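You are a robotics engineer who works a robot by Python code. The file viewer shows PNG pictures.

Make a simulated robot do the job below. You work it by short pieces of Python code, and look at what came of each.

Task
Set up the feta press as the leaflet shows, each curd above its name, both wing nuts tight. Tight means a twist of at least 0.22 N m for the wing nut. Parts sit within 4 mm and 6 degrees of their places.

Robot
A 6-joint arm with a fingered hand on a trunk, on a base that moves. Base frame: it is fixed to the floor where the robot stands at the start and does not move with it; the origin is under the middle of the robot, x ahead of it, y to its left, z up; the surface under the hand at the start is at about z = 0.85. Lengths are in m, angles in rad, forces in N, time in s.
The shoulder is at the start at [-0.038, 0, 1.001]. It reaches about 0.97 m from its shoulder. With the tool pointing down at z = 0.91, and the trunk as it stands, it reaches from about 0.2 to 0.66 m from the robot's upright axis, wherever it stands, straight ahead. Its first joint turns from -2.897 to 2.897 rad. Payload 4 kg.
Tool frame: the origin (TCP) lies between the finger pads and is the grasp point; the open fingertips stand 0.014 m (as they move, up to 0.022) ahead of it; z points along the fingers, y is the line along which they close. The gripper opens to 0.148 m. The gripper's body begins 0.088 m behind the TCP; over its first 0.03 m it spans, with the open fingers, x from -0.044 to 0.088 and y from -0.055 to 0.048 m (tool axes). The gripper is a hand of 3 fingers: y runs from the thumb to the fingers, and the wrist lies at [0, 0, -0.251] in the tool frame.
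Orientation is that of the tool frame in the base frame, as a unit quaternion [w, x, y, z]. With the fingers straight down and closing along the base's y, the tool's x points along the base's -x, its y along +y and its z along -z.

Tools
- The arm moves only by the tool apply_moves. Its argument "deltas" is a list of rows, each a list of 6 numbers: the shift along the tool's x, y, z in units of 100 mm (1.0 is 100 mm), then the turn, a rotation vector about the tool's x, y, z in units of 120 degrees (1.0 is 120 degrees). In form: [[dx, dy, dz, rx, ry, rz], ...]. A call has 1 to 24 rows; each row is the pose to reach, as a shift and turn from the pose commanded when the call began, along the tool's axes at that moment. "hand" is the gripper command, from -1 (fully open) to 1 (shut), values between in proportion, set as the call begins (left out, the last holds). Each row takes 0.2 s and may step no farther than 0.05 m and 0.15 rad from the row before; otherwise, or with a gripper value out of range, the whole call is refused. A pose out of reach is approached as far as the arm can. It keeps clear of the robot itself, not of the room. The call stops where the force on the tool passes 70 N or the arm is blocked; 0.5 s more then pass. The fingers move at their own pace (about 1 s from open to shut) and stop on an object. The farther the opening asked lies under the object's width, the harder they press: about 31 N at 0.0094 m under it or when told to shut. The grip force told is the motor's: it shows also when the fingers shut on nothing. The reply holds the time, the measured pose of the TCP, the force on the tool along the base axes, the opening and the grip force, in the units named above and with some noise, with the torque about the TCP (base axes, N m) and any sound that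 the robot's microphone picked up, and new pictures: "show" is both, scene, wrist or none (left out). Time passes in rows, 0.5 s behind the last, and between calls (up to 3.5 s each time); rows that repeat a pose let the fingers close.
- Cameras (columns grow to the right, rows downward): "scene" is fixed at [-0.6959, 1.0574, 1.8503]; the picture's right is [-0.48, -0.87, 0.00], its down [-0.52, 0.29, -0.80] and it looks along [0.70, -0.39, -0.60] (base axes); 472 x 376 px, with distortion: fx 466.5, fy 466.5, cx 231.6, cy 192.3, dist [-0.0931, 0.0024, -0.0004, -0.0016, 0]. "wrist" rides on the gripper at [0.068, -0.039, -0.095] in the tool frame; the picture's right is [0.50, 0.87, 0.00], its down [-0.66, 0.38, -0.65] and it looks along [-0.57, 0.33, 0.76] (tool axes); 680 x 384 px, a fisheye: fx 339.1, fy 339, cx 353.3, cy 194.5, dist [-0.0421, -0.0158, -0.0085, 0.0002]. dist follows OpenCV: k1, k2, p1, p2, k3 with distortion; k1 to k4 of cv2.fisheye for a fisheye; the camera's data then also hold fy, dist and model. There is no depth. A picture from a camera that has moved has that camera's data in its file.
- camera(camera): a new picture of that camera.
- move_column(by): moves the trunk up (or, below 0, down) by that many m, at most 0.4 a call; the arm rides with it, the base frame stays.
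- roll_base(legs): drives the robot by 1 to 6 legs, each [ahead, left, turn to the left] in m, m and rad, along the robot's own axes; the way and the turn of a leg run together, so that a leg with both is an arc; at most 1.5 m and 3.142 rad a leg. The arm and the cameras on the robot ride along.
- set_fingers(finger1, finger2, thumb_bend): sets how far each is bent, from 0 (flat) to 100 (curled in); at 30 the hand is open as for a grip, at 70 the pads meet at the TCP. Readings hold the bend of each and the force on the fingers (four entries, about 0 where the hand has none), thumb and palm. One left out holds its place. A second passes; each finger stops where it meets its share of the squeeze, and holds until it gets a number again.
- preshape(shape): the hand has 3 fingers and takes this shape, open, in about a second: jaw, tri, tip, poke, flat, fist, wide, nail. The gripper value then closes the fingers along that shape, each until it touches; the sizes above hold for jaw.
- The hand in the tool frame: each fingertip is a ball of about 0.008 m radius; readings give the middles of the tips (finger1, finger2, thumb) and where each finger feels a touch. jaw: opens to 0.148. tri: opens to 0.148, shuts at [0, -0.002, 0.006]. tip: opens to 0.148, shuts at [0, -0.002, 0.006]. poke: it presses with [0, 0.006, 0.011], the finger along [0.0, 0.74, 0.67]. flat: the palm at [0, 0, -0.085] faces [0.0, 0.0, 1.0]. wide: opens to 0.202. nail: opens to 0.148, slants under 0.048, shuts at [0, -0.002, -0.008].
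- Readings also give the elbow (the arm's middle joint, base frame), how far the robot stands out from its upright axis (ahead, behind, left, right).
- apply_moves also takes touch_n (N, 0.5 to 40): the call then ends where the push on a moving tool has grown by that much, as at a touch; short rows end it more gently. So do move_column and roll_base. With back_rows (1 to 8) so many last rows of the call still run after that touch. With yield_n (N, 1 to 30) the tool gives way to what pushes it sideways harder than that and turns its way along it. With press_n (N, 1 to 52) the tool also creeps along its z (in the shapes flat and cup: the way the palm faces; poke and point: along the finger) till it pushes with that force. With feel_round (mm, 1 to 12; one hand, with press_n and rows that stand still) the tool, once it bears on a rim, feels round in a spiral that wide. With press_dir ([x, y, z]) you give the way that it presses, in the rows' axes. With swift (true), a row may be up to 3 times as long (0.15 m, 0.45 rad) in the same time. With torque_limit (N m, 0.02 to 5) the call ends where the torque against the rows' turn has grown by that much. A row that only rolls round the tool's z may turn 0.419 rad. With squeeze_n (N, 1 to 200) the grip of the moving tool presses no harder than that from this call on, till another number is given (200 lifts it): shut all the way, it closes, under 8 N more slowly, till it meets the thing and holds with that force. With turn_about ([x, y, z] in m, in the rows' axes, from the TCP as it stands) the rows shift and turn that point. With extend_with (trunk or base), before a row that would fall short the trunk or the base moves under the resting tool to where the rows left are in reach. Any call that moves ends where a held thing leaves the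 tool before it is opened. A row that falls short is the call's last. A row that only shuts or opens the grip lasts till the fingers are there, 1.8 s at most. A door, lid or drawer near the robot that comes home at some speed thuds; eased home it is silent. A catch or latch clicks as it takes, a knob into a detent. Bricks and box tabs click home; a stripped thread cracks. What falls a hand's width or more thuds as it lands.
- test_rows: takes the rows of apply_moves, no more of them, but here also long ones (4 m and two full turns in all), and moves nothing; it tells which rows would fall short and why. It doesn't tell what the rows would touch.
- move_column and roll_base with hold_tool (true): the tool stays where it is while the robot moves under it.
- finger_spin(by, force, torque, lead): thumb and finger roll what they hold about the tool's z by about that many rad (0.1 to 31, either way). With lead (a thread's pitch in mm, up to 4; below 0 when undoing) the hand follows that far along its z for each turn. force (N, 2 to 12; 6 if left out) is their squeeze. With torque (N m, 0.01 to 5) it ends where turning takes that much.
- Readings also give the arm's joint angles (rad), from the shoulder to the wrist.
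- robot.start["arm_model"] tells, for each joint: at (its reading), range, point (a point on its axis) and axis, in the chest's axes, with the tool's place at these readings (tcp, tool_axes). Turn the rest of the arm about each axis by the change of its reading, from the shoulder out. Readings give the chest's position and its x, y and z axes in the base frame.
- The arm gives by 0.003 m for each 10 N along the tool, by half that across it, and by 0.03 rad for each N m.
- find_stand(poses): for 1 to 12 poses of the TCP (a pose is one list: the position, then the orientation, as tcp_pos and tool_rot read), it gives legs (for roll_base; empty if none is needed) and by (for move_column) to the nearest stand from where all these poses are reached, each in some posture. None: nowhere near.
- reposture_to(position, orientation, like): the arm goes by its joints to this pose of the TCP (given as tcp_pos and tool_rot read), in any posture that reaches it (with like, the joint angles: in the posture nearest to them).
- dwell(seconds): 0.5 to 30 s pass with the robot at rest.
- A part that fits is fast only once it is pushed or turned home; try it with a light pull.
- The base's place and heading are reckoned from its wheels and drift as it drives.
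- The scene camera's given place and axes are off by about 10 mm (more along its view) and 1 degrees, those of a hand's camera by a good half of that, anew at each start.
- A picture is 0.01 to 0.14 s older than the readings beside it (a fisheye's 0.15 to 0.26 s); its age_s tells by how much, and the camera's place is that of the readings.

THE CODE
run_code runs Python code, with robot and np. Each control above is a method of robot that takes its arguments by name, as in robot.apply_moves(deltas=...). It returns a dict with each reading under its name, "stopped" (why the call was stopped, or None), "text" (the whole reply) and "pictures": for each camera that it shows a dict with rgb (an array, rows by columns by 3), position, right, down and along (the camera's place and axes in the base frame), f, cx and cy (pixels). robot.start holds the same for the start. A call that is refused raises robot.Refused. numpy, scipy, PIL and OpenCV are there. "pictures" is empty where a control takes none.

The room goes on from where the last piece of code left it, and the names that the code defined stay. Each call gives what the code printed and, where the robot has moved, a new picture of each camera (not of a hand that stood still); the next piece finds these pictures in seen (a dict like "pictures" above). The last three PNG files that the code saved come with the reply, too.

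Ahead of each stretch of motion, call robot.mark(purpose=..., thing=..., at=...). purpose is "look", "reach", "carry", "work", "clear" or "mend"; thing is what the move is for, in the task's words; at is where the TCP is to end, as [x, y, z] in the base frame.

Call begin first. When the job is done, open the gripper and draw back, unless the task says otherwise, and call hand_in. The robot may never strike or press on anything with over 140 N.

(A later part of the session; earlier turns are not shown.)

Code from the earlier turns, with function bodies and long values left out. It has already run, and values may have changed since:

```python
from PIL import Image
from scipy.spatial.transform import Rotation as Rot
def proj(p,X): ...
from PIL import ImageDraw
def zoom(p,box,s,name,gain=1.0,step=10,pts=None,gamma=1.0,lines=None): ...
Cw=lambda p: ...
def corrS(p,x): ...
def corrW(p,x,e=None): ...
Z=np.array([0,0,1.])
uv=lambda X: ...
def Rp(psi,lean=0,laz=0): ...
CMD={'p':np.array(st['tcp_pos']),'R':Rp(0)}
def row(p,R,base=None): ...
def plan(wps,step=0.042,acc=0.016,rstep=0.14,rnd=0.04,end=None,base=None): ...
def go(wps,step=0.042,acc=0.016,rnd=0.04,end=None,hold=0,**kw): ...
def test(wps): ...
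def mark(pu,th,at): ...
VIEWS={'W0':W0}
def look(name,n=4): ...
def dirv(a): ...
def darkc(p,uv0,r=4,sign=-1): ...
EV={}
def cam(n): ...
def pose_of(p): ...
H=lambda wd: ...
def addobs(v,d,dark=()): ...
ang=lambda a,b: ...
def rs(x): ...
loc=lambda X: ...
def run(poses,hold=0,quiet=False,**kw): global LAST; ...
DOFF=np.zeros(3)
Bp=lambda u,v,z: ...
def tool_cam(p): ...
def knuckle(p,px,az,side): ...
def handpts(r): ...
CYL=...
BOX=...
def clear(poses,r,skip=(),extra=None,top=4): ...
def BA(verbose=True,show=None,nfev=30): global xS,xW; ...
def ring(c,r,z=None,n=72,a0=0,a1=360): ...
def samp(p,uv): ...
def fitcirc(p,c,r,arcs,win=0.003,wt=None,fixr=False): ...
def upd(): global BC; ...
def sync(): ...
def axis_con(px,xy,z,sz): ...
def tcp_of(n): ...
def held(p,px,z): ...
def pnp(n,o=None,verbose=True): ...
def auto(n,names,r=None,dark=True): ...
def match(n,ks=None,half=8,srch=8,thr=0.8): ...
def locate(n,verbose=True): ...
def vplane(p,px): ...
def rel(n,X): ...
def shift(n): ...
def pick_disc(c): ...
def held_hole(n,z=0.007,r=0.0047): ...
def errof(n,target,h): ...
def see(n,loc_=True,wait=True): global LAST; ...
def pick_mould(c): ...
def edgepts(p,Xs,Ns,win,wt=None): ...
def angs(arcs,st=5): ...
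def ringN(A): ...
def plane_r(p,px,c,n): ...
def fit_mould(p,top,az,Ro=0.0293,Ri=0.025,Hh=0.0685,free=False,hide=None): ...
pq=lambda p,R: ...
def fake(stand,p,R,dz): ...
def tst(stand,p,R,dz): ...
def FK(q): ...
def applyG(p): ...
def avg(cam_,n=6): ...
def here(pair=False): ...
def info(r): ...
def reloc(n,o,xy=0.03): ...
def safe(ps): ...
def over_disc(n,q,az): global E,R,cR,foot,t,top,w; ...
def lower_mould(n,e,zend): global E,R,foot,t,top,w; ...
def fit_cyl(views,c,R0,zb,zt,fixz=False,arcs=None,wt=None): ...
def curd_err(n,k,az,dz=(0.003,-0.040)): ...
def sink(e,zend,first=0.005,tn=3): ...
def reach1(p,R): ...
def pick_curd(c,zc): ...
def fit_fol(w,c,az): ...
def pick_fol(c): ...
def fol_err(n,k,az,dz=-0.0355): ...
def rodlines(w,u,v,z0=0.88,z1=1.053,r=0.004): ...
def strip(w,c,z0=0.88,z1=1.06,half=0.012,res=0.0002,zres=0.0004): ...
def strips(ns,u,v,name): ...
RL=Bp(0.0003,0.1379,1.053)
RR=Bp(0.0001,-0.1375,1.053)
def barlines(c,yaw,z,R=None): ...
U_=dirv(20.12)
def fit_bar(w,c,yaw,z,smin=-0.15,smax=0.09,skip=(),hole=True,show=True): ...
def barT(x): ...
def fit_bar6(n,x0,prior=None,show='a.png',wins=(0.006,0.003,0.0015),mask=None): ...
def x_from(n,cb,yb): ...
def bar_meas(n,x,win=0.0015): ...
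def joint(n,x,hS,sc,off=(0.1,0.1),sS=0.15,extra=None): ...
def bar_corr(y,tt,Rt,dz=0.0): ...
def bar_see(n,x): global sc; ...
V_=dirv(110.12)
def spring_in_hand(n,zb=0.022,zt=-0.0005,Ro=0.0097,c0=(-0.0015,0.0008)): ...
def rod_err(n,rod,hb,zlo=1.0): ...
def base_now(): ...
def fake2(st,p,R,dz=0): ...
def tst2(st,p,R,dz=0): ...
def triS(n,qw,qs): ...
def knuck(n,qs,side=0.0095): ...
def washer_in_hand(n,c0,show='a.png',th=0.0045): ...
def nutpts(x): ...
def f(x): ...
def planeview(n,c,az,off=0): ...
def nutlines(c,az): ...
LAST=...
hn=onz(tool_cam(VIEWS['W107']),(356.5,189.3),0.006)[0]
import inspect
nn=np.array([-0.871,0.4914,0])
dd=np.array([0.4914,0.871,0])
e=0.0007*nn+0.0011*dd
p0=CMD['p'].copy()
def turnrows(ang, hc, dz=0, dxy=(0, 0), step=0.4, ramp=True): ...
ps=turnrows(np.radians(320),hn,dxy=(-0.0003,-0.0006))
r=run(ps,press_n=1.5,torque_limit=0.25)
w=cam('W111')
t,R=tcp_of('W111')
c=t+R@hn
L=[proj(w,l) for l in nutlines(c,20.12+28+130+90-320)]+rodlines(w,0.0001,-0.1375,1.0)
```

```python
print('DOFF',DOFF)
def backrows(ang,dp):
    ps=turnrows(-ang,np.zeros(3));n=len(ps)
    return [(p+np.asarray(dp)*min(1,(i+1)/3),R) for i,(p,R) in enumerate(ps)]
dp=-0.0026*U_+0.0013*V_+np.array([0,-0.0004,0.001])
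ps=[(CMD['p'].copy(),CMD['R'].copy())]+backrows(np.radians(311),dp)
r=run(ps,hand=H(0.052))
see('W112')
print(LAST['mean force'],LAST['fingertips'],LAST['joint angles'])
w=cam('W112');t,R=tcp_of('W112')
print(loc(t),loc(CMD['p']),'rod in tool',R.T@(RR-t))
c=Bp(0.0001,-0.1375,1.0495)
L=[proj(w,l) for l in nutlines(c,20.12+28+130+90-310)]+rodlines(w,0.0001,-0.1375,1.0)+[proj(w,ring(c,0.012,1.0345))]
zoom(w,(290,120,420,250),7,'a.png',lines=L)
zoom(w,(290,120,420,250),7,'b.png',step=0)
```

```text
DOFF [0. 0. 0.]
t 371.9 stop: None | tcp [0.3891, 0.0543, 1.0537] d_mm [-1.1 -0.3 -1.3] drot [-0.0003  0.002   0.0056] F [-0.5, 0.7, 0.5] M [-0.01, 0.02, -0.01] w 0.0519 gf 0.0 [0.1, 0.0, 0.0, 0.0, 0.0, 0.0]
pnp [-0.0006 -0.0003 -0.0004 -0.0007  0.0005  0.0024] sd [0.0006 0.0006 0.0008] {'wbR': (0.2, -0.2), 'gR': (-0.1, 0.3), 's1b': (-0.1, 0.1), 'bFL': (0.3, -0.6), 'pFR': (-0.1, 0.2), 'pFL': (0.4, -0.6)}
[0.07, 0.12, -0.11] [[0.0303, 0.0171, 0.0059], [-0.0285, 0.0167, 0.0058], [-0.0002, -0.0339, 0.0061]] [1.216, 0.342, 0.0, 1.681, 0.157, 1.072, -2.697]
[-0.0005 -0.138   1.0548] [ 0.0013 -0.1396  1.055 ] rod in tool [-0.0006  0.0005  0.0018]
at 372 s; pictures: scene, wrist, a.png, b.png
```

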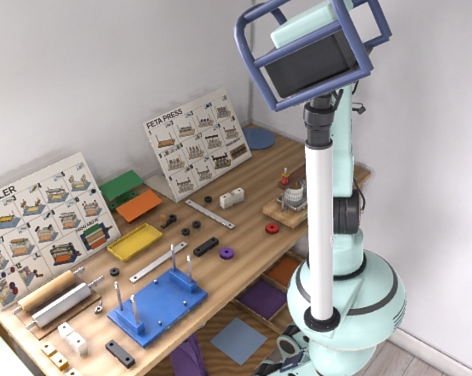

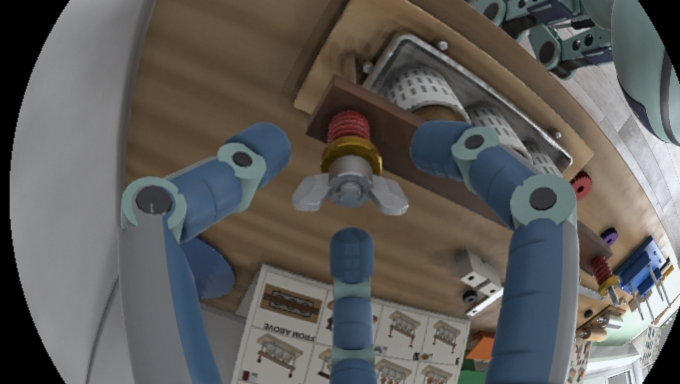

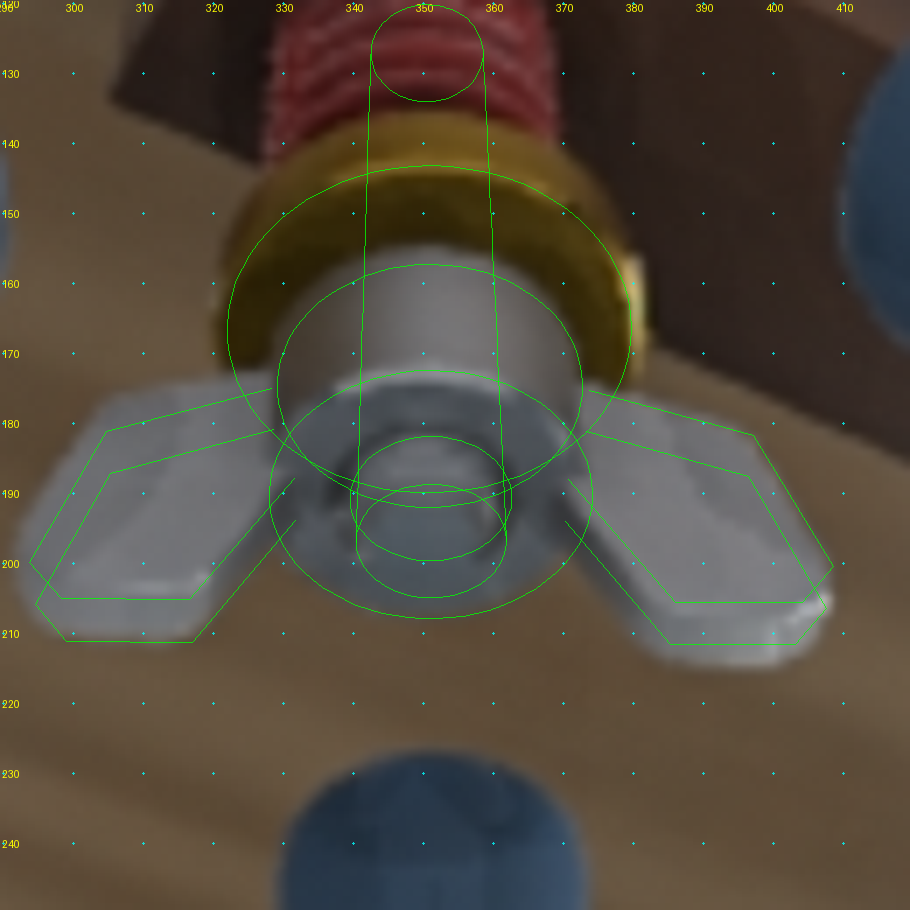

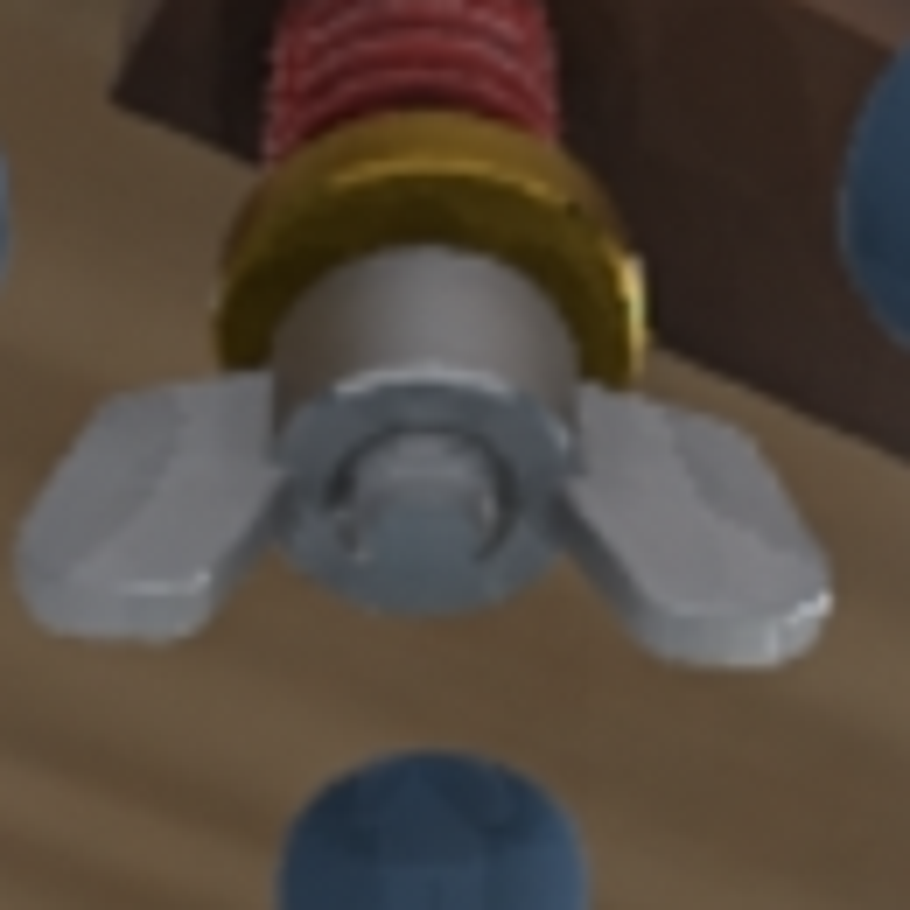

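```python
def stay(): return [(CMD['p'].copy(),CMD['R'].copy())]
def stroke(deg,dz,sq=12,tl=0.25,step=0.40,hc=np.zeros(3)):
    ps=stay()+turnrows(np.radians(deg),hc,dz=dz,step=step)
    r=run(ps,hand=1,squeeze_n=sq,torque_limit=tl)
    print('tips',r['fingertips'],'q7',r['joint angles'][-1]);return r
mark('work','wing nut',CMD['p'])
r=stroke(310,-0.001,hc=np.array([-0.0004,0.0003,0]))
see('W113',wait=False,loc_=False)
w=cam('W113')
zoom(w,(290,120,420,250),7,'b.png',step=10)
```

```text
t 377.2 stop: None | tcp [0.3891, 0.0536, 1.0526] d_mm [-1.5 -0.9 -1.4] drot [-0.0011  0.0016  0.0003] F [-2.4, -0.9, 0.4] M [0.02, 0.02, 0.05] w 0.0178 gf 12.0 [13.0, 14.2, 0.0, 0.0, 5.9, 0.0]
    ['touch: [[0.0073, 0.0059, 0.0054], [-0.0068, 0.0046, 0.0065], [-0.0011, -0.0097, 0.0043]]']
tips [[0.0126, 0.0067, 0.0052], [-0.0106, 0.007, 0.0069], [-0.0002, -0.0149, 0.0037]] q7 2.714
at 377 s; pictures: scene, wrist, b.png
```

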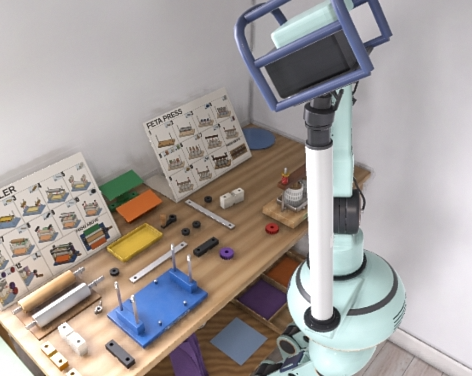

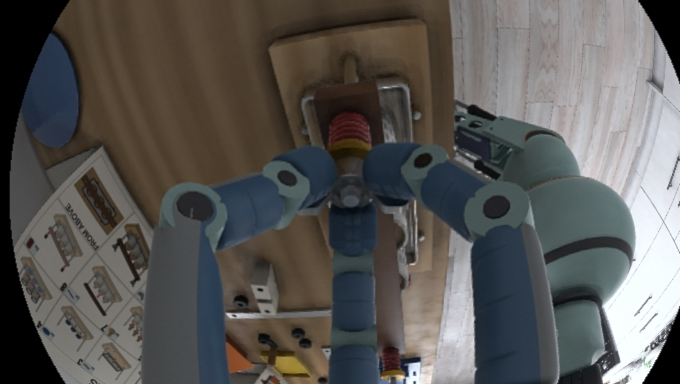

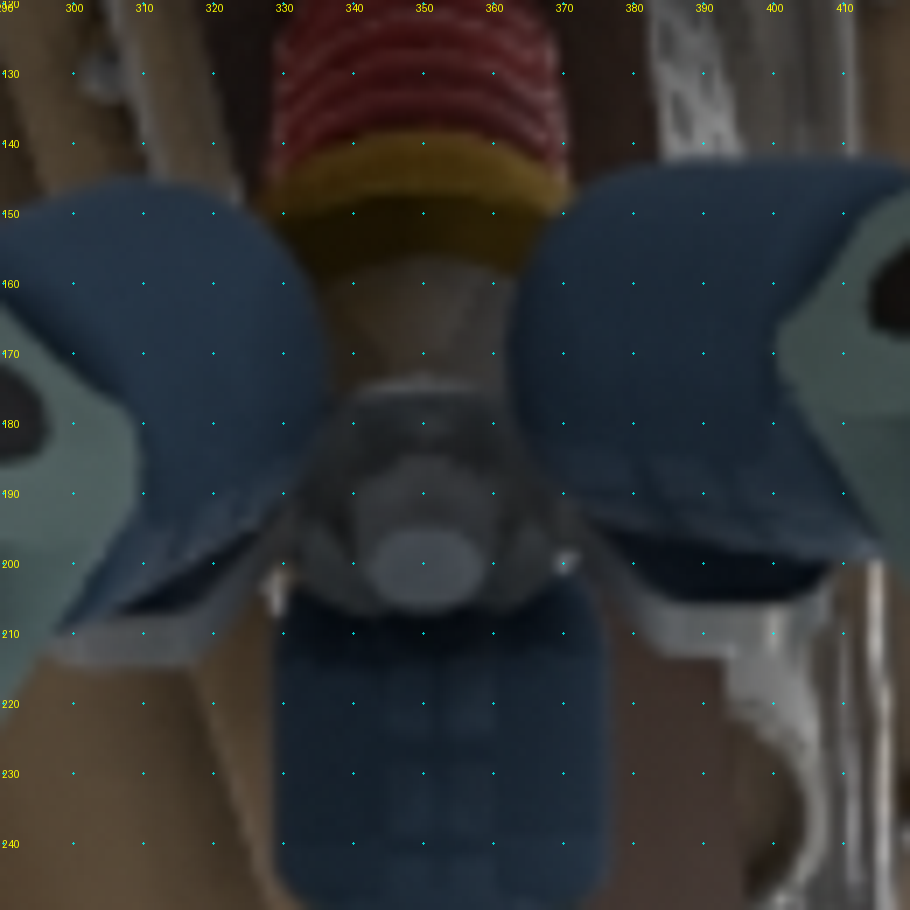

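```python
def back(deg,dp=(0,0,0)):
    return run(stay()+backrows(np.radians(deg),dp),hand=H(0.050))
back(303,(-0.0003,0,0))
look('W114');I1=zoom(cam('W114'),(290,120,420,250),4,None,step=10)
r=stroke(303,-0.001,hc=np.array([-0.0004,0.0003,0]),tl=0.2)
look('W115');I2=zoom(cam('W115'),(290,120,420,250),4,None,step=10)
def side(Is,name):
    J=Image.new('RGB',(sum(i.width for i in Is),max(i.height for i in Is)));x=0
    for i in Is: J.paste(i,(x,0));x+=i.width
    J.save(name)
side([I1,I2],'a.png')
```

```text
t 381.9 stop: None | tcp [0.3887, 0.0538, 1.0531] d_mm [-1.6 -0.7 -0.9] drot [0.     0.     0.0106] F [-0.3, -0.6, -0.3] M [0.03, -0.02, 0.03] w 0.0512 gf 0.0 [0.0, 0.1, 0.0, 0.0, 0.0, 0.0]
t 387.2 stop: None | tcp [0.3878, 0.0545, 1.0512] d_mm [-3.   0.1 -1.8] drot [-0.0006  0.0044 -0.0014] F [-5.0, 2.5, -0.7] M [0.0, 0.05, 0.05] w 0.0133 gf 11.8 [12.9, 11.4, 0.1, 0.1, 9.2, 0.0]
    ['touch: [[0.0072, 0.0038, 0.0061], [-0.0073, 0.0053, 0.006], [0.0016, -0.0102, 0.0046]]']
tips [[0.0104, 0.008, 0.0063], [-0.0118, 0.0066, 0.0058], [0.0004, -0.0153, 0.0054]] q7 2.721
at 387 s; pictures: scene, wrist, a.png
```

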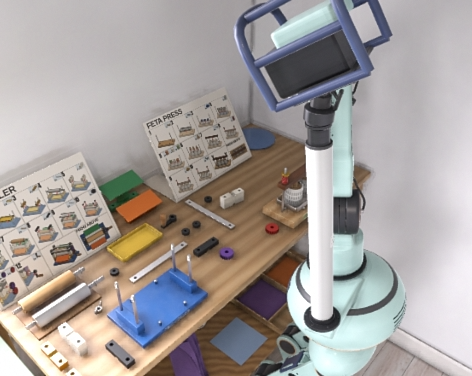

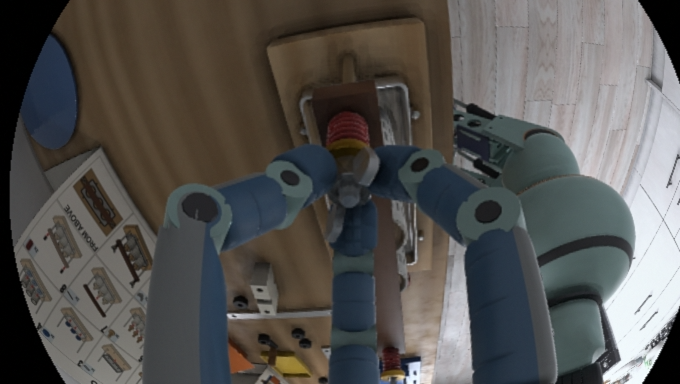

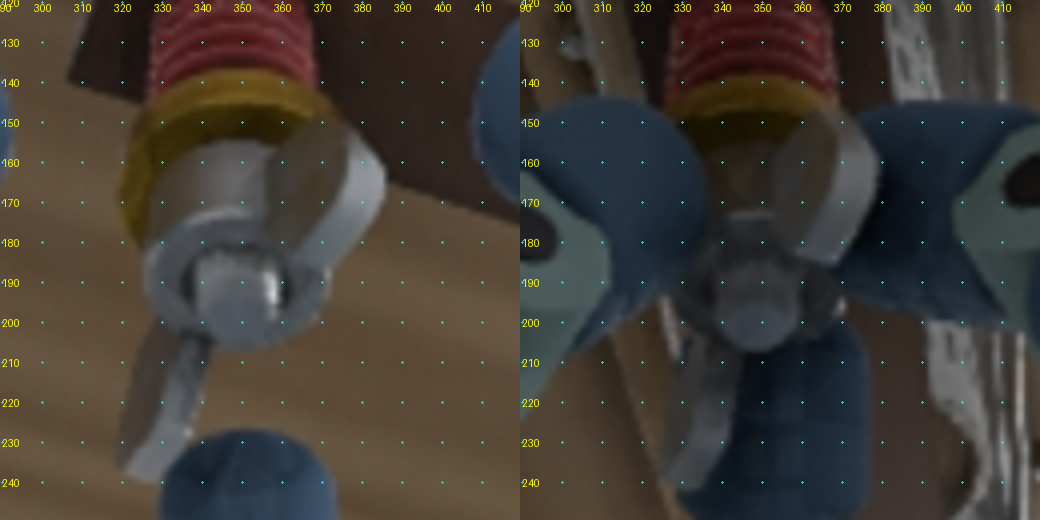

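```python
back(310,(-0.0007,0.0003,0))
look('W116');I1=zoom(cam('W116'),(290,120,420,250),4,None,step=10)
r=stroke(310,-0.001,hc=np.array([0.0,0.0,0]),tl=0.2)
look('W117');I2=zoom(cam('W117'),(290,120,420,250),4,None,step=10)
side([I1,I2],'a.png')
```

```text
t 392.6 stop: None | tcp [0.388, 0.054, 1.052] d_mm [-2.1 -0.7 -1. ] drot [-0.0003  0.002   0.0056] F [0.4, 0.5, -0.6] M [0.01, 0.02, 0.03] w 0.0507 gf 0.0 [0.0, 0.0, 0.1, 0.1, 0.0, 0.0]
t 397.7 stop: None | tcp [0.3885, 0.055, 1.05] d_mm [-1.6  0.3 -2. ] drot [-0.0011  0.0016  0.0003] F [0.7, 3.1, 0.5] M [0.02, -0.01, 0.04] w 0.0144 gf 12.3 [11.6, 11.4, 0.0, 0.1, 12.4, 0.1]
    ['touch: [[0.008, 0.0052, 0.006], [-0.0076, 0.0033, 0.0057], [0.0013, -0.0093, 0.005]]']
tips [[0.0125, 0.0065, 0.0048], [-0.0108, 0.0055, 0.0059], [-0.0001, -0.0143, 0.0045]] q7 2.717
at 398 s; pictures: scene, wrist, a.png
```

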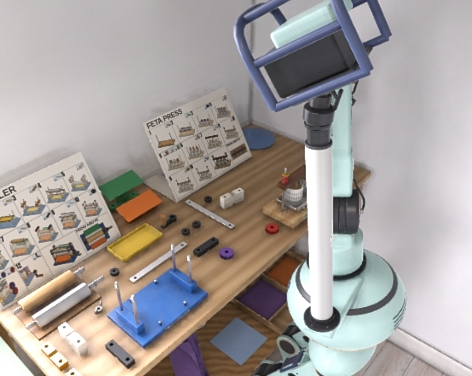

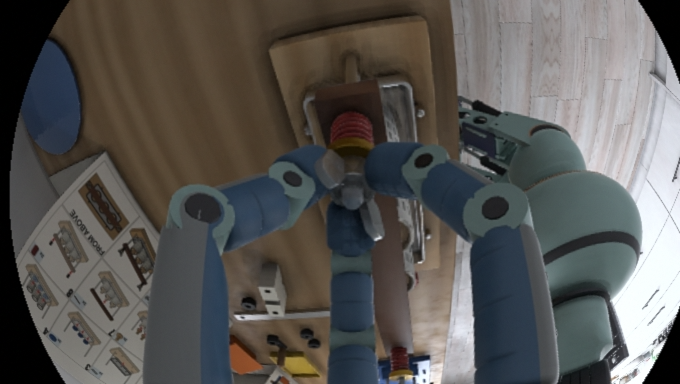

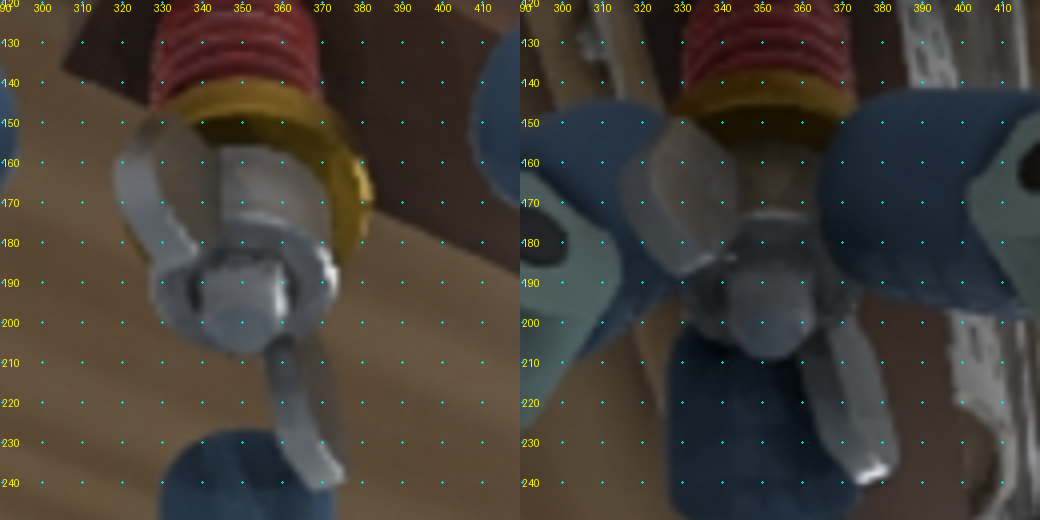

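```python
back(306,(0,0.0003,0.0005))
look('W118');I1=zoom(cam('W118'),(290,120,420,250),4,None,step=10)
r=stroke(306,-0.0008,hc=np.array([0.0,0.0,0]),tl=0.12,step=0.35)
look('W119');I2=zoom(cam('W119'),(290,120,420,250),4,None,step=10)
side([I1,I2],'a.png')
```

```text
t 402.4 stop: None | tcp [0.3885, 0.0549, 1.0511] d_mm [-1.6 -0.1 -1.4] drot [0.     0.     0.0106] F [-0.2, -0.8, -0.2] M [-0.01, 0.0, -0.01] w 0.0522 gf 0.1 [0.0, 0.0, 0.0, 0.1, 0.0, 0.0]
t 407.6 stop: None | tcp [0.3865, 0.0541, 1.0501] d_mm [-3.6 -0.9 -1.6] drot [-0.0039  0.0022  0.0019] F [-2.1, -3.7, -0.6] M [-0.02, 0.02, 0.04] w 0.0191 gf 12.1 [14.4, 11.3, 0.1, 0.0, 5.7, 0.0]
    ['touch: [[0.0082, 0.0038, 0.0055], [-0.0079, 0.0047, 0.0045], [-0.001, -0.0114, 0.0032]]']
tips [[0.0121, 0.0046, 0.0053], [-0.0123, 0.0068, 0.0049], [-0.0003, -0.0159, 0.0038]] q7 2.716
at 408 s; pictures: scene, wrist, a.png
```

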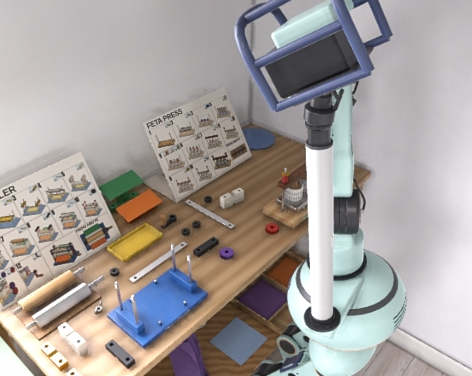

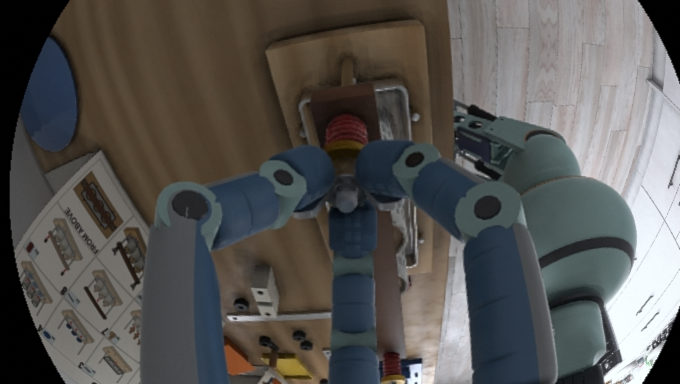

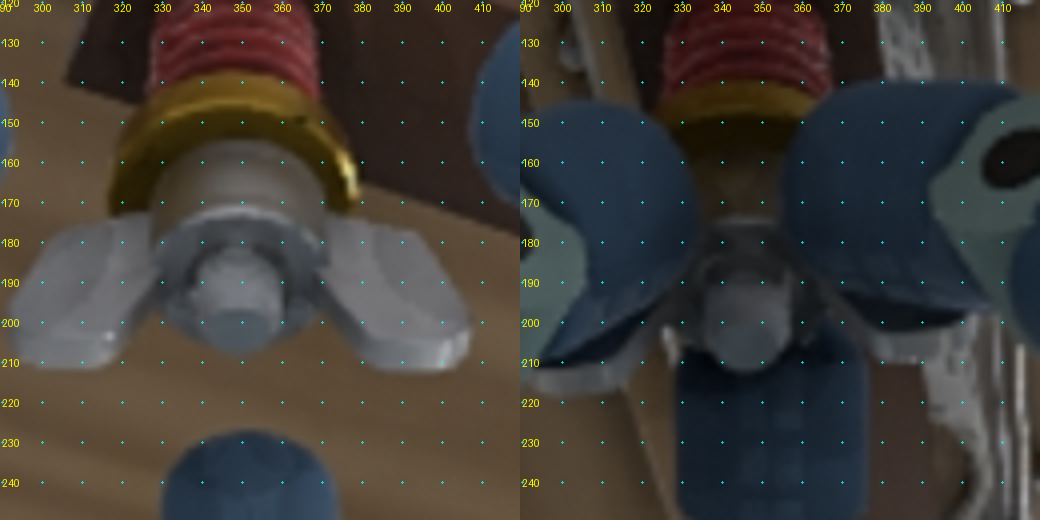

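```python
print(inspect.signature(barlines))
Is=[];Js=[]
for n in ('W112','W114','W116','W118'):
    if n not in EV: locate(n)
    w=cam(n)
    cL=Bp(0.0003,0.1379,1.0345);q=proj(w,[cL])[0]
    L=[proj(w,ring(cL,0.012)),proj(w,ring(cL,0.009,0.998))]+rodlines(w,0.0003,0.1379,1.0)
    Is.append(zoom(w,(q[0]-32,q[1]-45,q[0]+32,q[1]+30),5,None,step=0,lines=L))
    cR=Bp(0.0001,-0.1375,1.0345)
    L=[proj(w,ring(cR,0.012)),proj(w,ring(cR,0.009,0.998)),proj(w,ring(cR,0.004,1.053))]+[proj(w,[Bp(u,v,0.998) for u,v in ((-0.02,-0.1),(-0.02,-0.16),(0.02,-0.16),(0.02,-0.1))])]
    Js.append(zoom(w,(300,70,400,220),3.2,None,step=0,lines=L))
side(Is,'a.png');side(Js,'b.png')
```

```text
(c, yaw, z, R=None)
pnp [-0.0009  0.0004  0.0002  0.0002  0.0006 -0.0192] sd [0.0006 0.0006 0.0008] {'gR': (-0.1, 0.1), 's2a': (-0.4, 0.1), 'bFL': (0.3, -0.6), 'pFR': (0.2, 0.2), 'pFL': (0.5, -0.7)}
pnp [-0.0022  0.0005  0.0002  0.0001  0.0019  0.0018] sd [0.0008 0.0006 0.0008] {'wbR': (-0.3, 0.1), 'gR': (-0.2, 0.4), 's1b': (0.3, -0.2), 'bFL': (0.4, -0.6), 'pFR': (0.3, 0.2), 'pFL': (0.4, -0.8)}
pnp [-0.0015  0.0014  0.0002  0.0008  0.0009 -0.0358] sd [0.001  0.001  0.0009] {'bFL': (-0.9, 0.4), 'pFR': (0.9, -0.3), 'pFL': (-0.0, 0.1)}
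at 408 s; pictures: a.png, b.png
```

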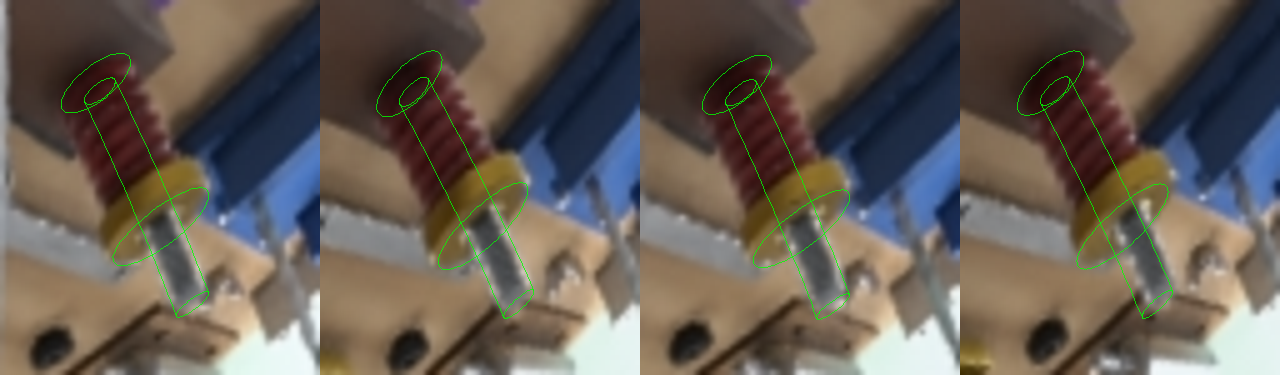

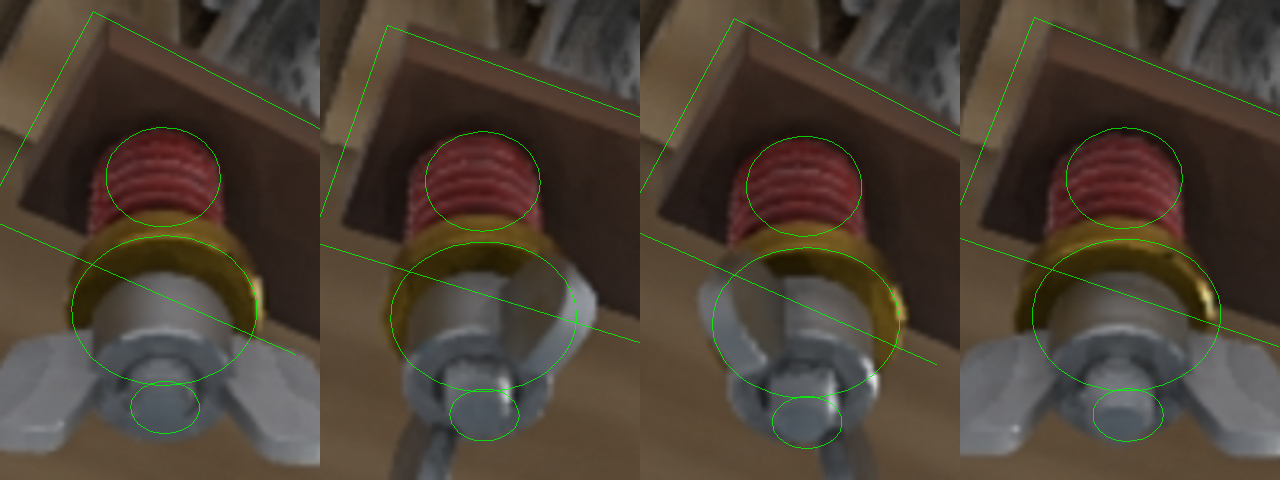

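```python
back(307,(0,-0.0003,0))
see('W120')
def chk(n):
    w=cam(n)
    cL=Bp(0.0003,0.1379,1.0345);q=proj(w,[cL])[0]
    L=[proj(w,ring(cL,0.013)),proj(w,ring(cL,0.009,0.998))]+rodlines(w,0.0003,0.1379,1.0)
    A=zoom(w,(q[0]-32,q[1]-45,q[0]+32,q[1]+30),8,None,step=0,lines=L)
    cR=Bp(0.0001,-0.1375,1.0345)
    L=[proj(w,ring(cR,0.013)),proj(w,ring(cR,0.009,0.998)),proj(w,ring(cR,0.004,1.053))]
    B=zoom(w,(290,70,410,220),5,None,step=10,lines=L)
    side([A,B],'a.png')
chk('W120')
```

```text
t 412.6 stop: None | tcp [0.3889, 0.0552, 1.0507] d_mm [-1.2  0.5 -1. ] drot [0.004  0.0006 0.0073] F [0.7, 0.1, 0.3] M [-0.01, -0.05, -0.01] w 0.0512 gf 0.0 [0.0, 0.0, 0.0, 0.0, 0.1, 0.0]
pnp [-0.0009  0.0001 -0.0003 -0.0007  0.0012  0.003 ] sd [0.0007 0.0006 0.0008] {'wbR': (-0.0, -0.3), 'gR': (0.1, 0.2), 's1b': (-0.1, 0.1), 'bFL': (0.3, -0.7), 'pFR': (0.0, 0.6), 'pFL': (0.1, -0.8)}
at 413 s; pictures: scene, wrist, a.png
```

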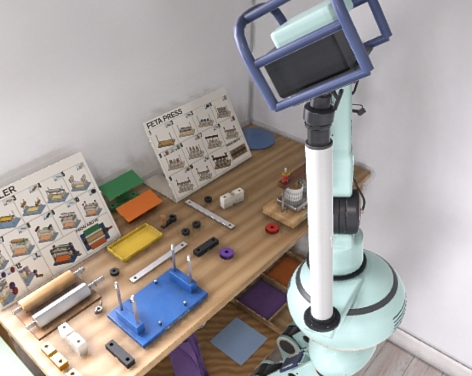

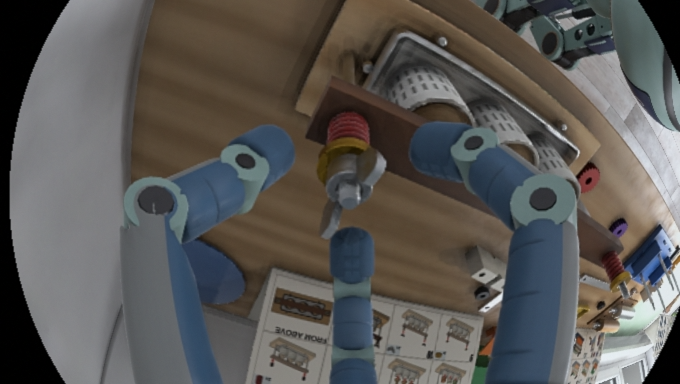

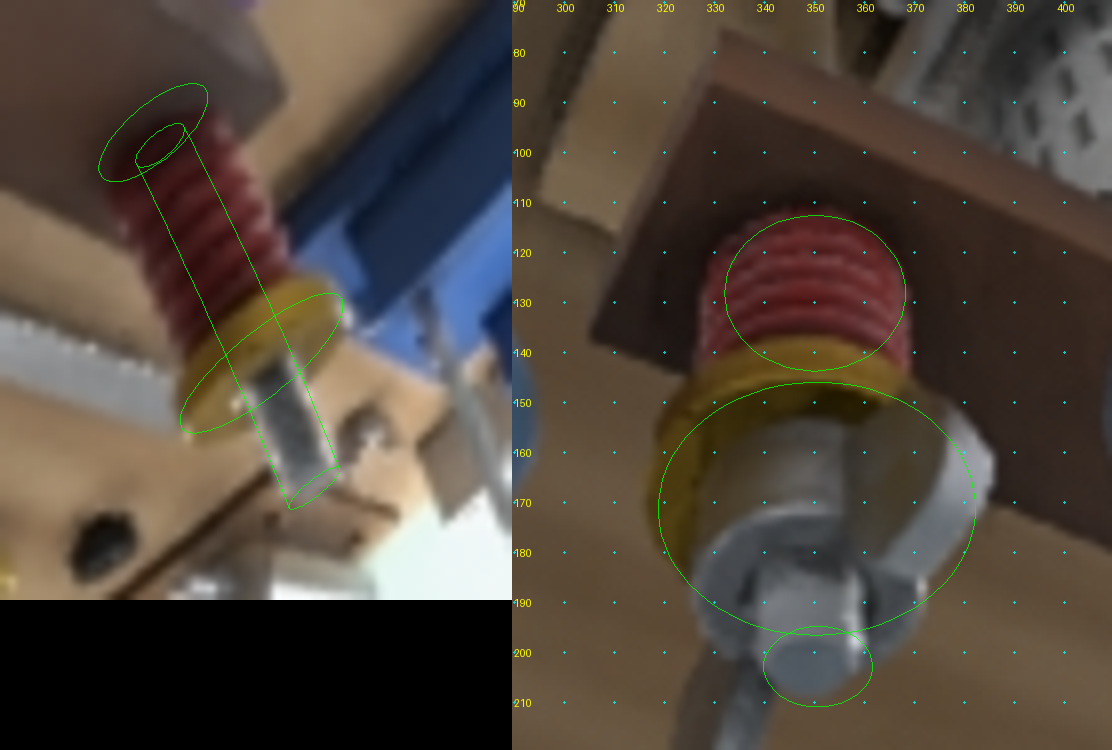

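```python
from scipy.ndimage import map_coordinates
def prof(n,rod,offs=(0,),z0=0.985,z1=1.06):
    w=cam(n);d=rod-w['position'];d[2]=0;d/=np.linalg.norm(d);nn=np.array([-d[1],d[0],0])
    zs=np.arange(z1,z0,-0.0002);ss=np.arange(-0.02,0.02,0.0002)
    P=np.array([[rod[0],rod[1],0]])[None]+ss[None,:,None]*nn+zs[:,None,None]*Z
    q=np.array(proj(w,P.reshape(-1,3)))
    return np.stack([map_coordinates(w['rgb'][...,k].astype(float),[q[:,1],q[:,0]],order=3) for k in range(3)],-1).reshape(len(zs),len(ss),3),zs
Is=[]
for n in ('W109','W112','W114','W116','W118','W120'):
    S,zs=prof(n,RL);I=Image.fromarray(np.clip(S,0,255).astype(np.uint8)).resize((200,750));d=ImageDraw.Draw(I)
    for z in (1.053,1.0345,1.03,0.998): d.line([0,(1.06-z)*1e4,200,(1.06-z)*1e4],fill=(0,255,0))
    Is.append(I)
    yel=(S[...,0]+S[...,1])/2-S[...,2];m=np.clip(yel-25,0,None)*(S[...,1]>0.6*S[...,0]);m=m[(zs<1.042)&(zs>1.022)][:,45:155]
    print(n,(m.sum(1)@zs[(zs<1.042)&(zs>1.022)])/m.sum())
side(Is,'a.png')
```

```text
W109 1.0290283151386566
W112 1.0289288373287286
W114 1.0290478792287752
W116 1.0290515521716672
W118 1.0298263499005014
W120 1.0325401344071046
at 413 s; pictures: a.png
```

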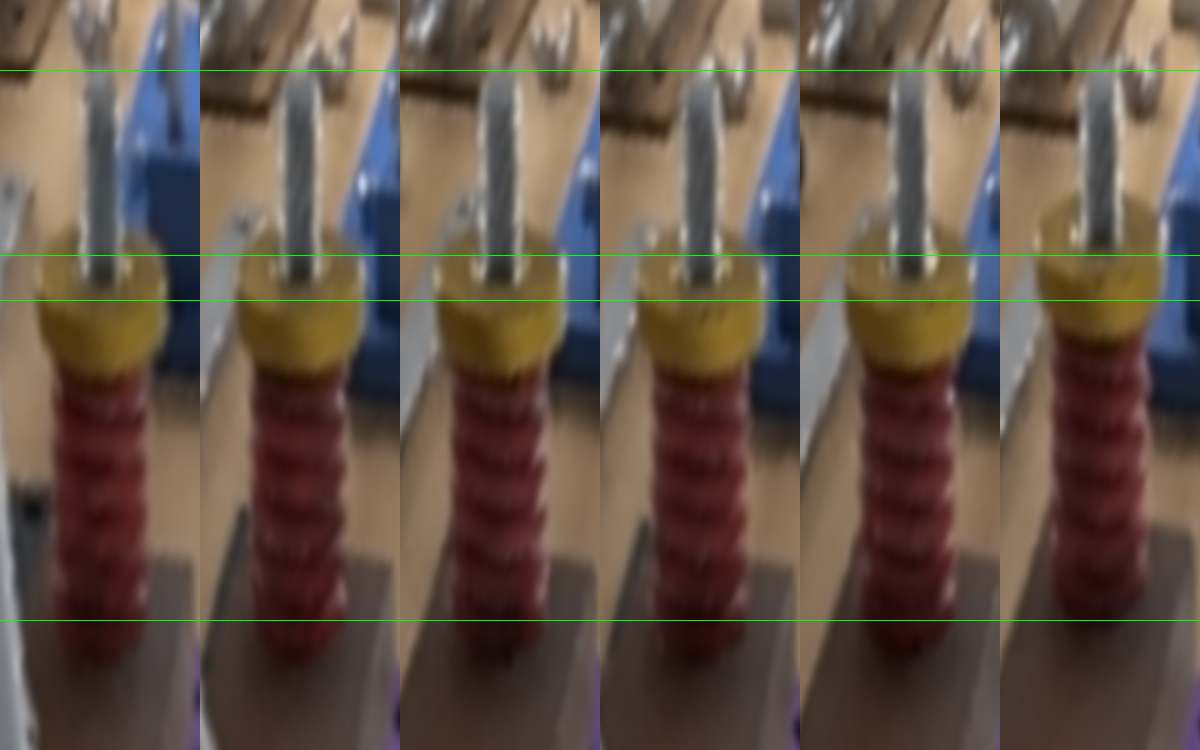

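```python
print(CYL);print(BOX)
c=Bp(0.132,0.7924,0.8615)
Is=[]
for n in ('W89','W94','W95','W96'):
    w=cam(n);q=proj(w,[c])[0];print(n,q,np.linalg.norm(w['position']-c))
    Is.append(zoom(w,(q[0]-25,q[1]-25,q[0]+25,q[1]+25),6,None,step=0,lines=[proj(w,l) for l in nutlines(c,20.12+121)]))
side(Is,'a.png')
VIEWS['S20']=avg('scene',8);w=cam('S20');q=proj(w,[c])[0]
side([zoom(w,(q[0]-20,q[1]-20,q[0]+20,q[1]+20),12,None,step=0,lines=[proj(w,l) for l in nutlines(c,20.12+121)]),zoom(w,(q[0]-20,q[1]-20,q[0]+20,q[1]+20),12,None,step=0)],'b.png')
```

```text
{'rodL': (0, 0.1375, 0.004, 1.054), 'rodR': (0, -0.1375, 0.004, 1.054), 'gR': (-0.014, 0.209, 0.023, 0.863), 'mR': (0.0015, -0.072, 0.03, 0.952), 'mM': (0.001, -0.001, 0.03, 0.952), 'mL': (0.002, 0.072, 0.03, 0.952), 'post0': (0.053, 0.581, 0.005, 1.001), 'post1': (-0.009, 0.581, 0.005, 1.001), 'post2': (0.053, 0.777, 0.005, 1.001), 'post3': (-0.01, 0.777, 0.005, 1.001), 'nutL': (0.13, 0.794, 0.022, 0.875), 'blackw': (0.21, 0.678, 0.012, 0.862), 'sprR': (0, -0.1375, 0.0127, 1.035), 'sprL': (0.0003, 0.1379, 0.0127, 1.034)}
{'board': (-0.064, 0.064, -0.159, 0.159, 0.8785), 'wall': (-1, 1, -1, -0.36, 3), 'wb': (0.15, 0.195, 0.135, 0.235, 0.891), 'tray': (-0.043, 0.043, -0.115, 0.115, 0.898), 'blue': (-0.056, 0.097, 0.55, 0.795, 0.863), 'leaf0': (np.float64(0.33102780046771935), 0.55, np.float64(-0.10852126415885005), np.float64(0.31358569512985346), np.float64(0.8829810980990177)), 'leaf1': (np.float64(0.3491467372207898), 0.55, np.float64(-0.10852126415885005), np.float64(0.31358569512985346), np.float64(0.9159621961980355)), 'leaf2': (np.float64(0.36726567397386034), 0.55, np.float64(-0.10852126415885005), np.float64(0.31358569512985346), np.float64(0.9489432942970533)), 'leaf3': (np.float64(0.3853846107269308), 0.55, np.float64(-0.10852126415885005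), np.float64(0.31358569512985346), np.float64(0.981924392396071)), 'leaf4': (np.float64(0.40350354748000133), 0.55, np.float64(-0.10852126415885005), np.float64(0.31358569512985346), np.float64(1.0149054904950887)), 'leaf5': (np.float64(0.4216224842330718), 0.55, np.float64(-0.10852126415885005), np.float64(0.31358569512985346), np.float64(1.0478865885941064)), 'leaf6': (np.float64(0.43974142098614233), 0.55, np.float64(-0.10852126415885005), np.float64(0.31358569512985346), np.float64(1.0808676866931242)), 'leaf7': (np.float64(0.4578603577392128), 0.55, np.float64(-0.10852126415885005), np.float64(0.31358569512985346), np.float64(1.1138487847921419)), 'back': (0.546, 1, -1, 1.2, 3), 'bar': (-0.017, 0.017, -0.157, 0.157, 0.999), 'blueL': (-0.026, 0.068, 0.762, 0.79, 0.9), 'blueR': (-0.026, 0.068, 0.567, 0.594, 0.9), 'wbL': (0.05, 0.14, 0.886, 0.914, 0.892), 'plank': (0.165, 0.3, 0.76, 0.96, 0.858), 'roll': (0.176, 0.295, 0.775, 0.94, 0.908), 'sh1': (0.191, 0.203, 0.722, 0.78, 0.892), 'sh2': (0.26, 0.275, 0.74, 0.78, 0.892), 'ytray': (0.225, 0.305, 0.48, 0.635, 0.868), 'lf0': (0.325, 0.55, 0.55, 0.98, 0.883), 'lf1': (0.343, 0.55, 0.55, 0.98, 0.916), 'lf2': (0.361, 0.55, 0.55, 0.98, 0.9490000000000001), 'lf3': (0.379, 0.55, 0.55, 0.98, 0.982), 'lf4': (0.397, 0.55, 0.55, 0.98, 1.0150000000000001), 'lf5': (0.41500000000000004, 0.55, 0.55, 0.98, 1.048), 'lf6': (0.433, 0.55, 0.55, 0.98, 1.081), 'lf7': (0.451, 0.55, 0.55, 0.98, 1.114)}
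W89 [254.5731 150.6609] 0.1857277510219163
W94 [633.4872 172.4883] 0.2500280610264317
W95 [652.5799 220.3667] 0.237155628255508
W96 [662.1244 235.5662] 0.23495558582933027
at 413 s; pictures: a.png, b.png
```

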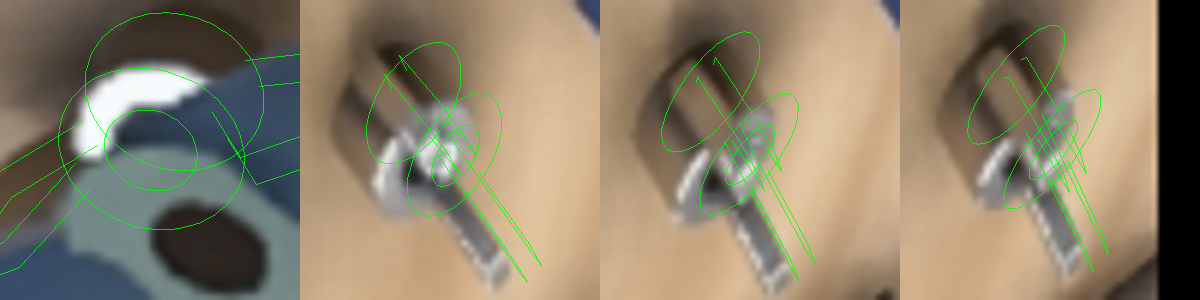

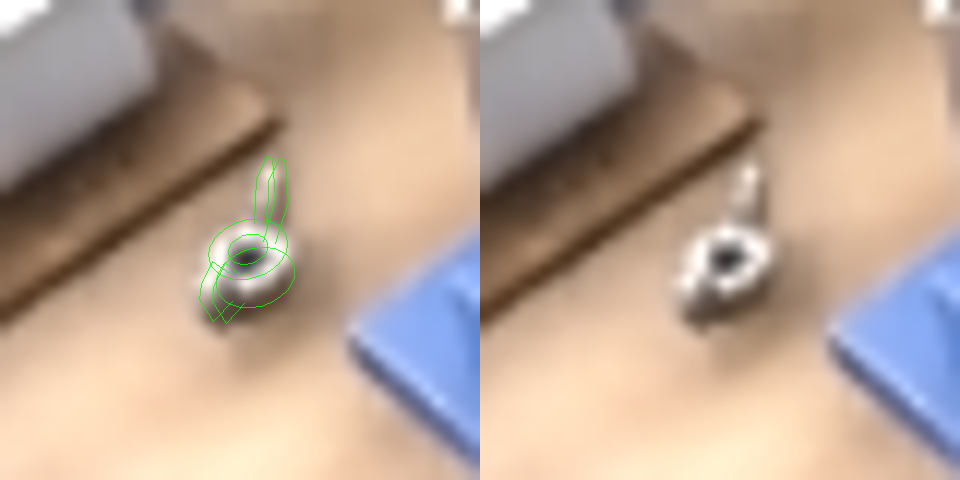

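```python
shift('W120')
print(loc(CMD['p']))
CYL['nutR']=(0.0001,-0.1375,0.022,1.056);CYL['sprL']=(0.0003,0.1379,0.013,1.038)
Rn=Rp(81)
wps=[(Bp(0.0,-0.1375,1.105),None),(Bp(0.05,0.2,1.105),Rp(45)),(Bp(0.1305,0.7935,1.045),Rn),(Bp(0.1305,0.7935,0.895),Rn)]
ps=plan(wps,step=0.048,acc=0.016,rnd=0.05,end=0.012)
clear(ps,0.033,top=8)
ps2=ps+[(Bp(0.1305,0.7935,0.8655),Rn)]
clear(ps2,0.028,top=8,skip=('nutL',))
print(robot.test_rows(deltas=[row(p,R) for p,R in ps2[::2]+[ps2[-1]]])['text'])
```

```text
[-0.0011 -0.1381  1.0521]
27 rows [('roll', (-0.002, 26)), ('nutR', (0.001, 0)), ('nutL', (0.009, 26)), ('blueL', (0.016, 26)), ('sprR', (0.017, 0)), ('post2', (0.018, 26)), ('blue', (0.018, 26)), ('sh1', (0.018, 26))]
28 rows [('roll', (-0.005, 27)), ('nutR', (-0.004, 0)), ('blue', (-0.002, 27)), ('plank', (0.001, 27)), ('sh1', (0.01, 27)), ('blueL', (0.011, 27)), ('sprR', (0.013, 0)), ('rodR', (0.014, 0))]
every row is in reach
fingertips at the last pose, as now bent (base frame): [[0.168, 0.96, 0.859], [0.177, 1.018, 0.858], [0.221, 0.981, 0.858]]
at 413 s; pictures: scene, wrist
```

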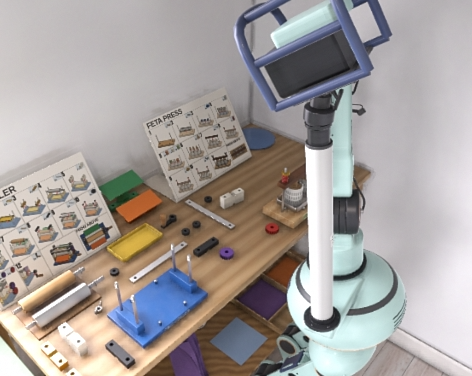

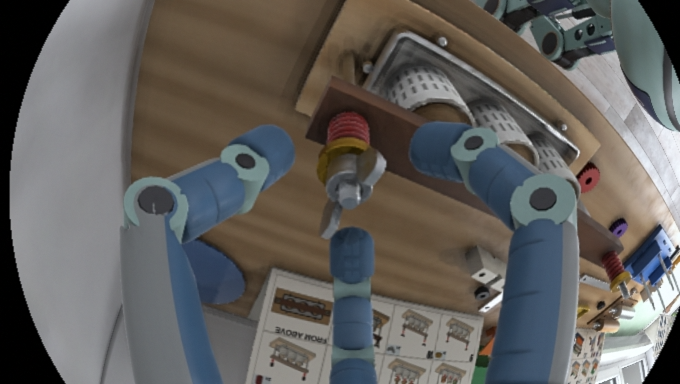

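```python
wps=[(Bp(-0.0005,-0.138,1.11),None),(Bp(0.05,0.2,1.105),Rp(45)),(Bp(0.1305,0.7935,1.05),Rn),(Bp(0.1305,0.7935,0.925),Rn)]
ps=plan(wps,step=0.0495,acc=0.022,rnd=0.05,end=0.02)
clear(ps,0.028,top=8)
print([np.round(loc(p),3).tolist() for p,_ in ps[:5]])
mark('reach','wing nut',Bp(0.1305,0.7935,0.866))
r=run(ps,hand=H(0.040))
see('W121')
w=cam('W121');t,R=tcp_of('W121');print(loc(t),loc(CMD['p']))
c=Bp(0.1305,0.7935,0.8615);q=proj(w,[c])[0]
def boxlines(b,z=None):
    u0,u1,v0,v1,zz=b;z=zz if z is None else z
    P=[(u0,v0),(u1,v0),(u1,v1),(u0,v1),(u0,v0)]
    return np.array([Bp(a[0]+s*(b_[0]-a[0]),a[1]+s*(b_[1]-a[1]),z) for a,b_ in zip(P[:-1],P[1:]) for s in np.linspace(0,1,15)])
zoom(w,(q[0]-50,q[1]-50,q[0]+50,q[1]+50),9,'a.png',lines=[proj(w,l) for l in nutlines(c,20.12+121)])
zoom(w,(150,0,560,300),2.6,'b.png',step=0,lines=[proj(w,boxlines(BOX[k])) for k in ('blue','plank','roll')])
```

```text
25 rows [('nutR', (-0.004, 0)), ('rodR', (0.014, 0)), ('sprR', (0.014, 0)), ('roll', (0.015, 24)), ('post2', (0.019, 24)), ('blueL', (0.034, 24)), ('nutL', (0.036, 24)), ('sh1', (0.037, 24))]
[[-0.001, -0.138, 1.073], [0.001, -0.128, 1.105], [0.007, -0.085, 1.109], [0.014, -0.038, 1.109], [0.022, 0.01, 1.108]]
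t 418.9 stop: None | tcp [0.1888, 0.9749, 0.9252] d_mm [-1.8 -0.2  0.2] drot [ 0.0011 -0.0043  0.005 ] F [0.2, 0.2, 0.9] M [0.01, -0.03, -0.01] w 0.0399 gf 0.1 [0.0, 0.0, 0.0, 0.1, 0.0, 0.1]
few landmarks []
[0.1281 0.7941 0.9242] [0.1305 0.7935 0.925 ]
at 419 s; pictures: scene, wrist, a.png, b.png
```

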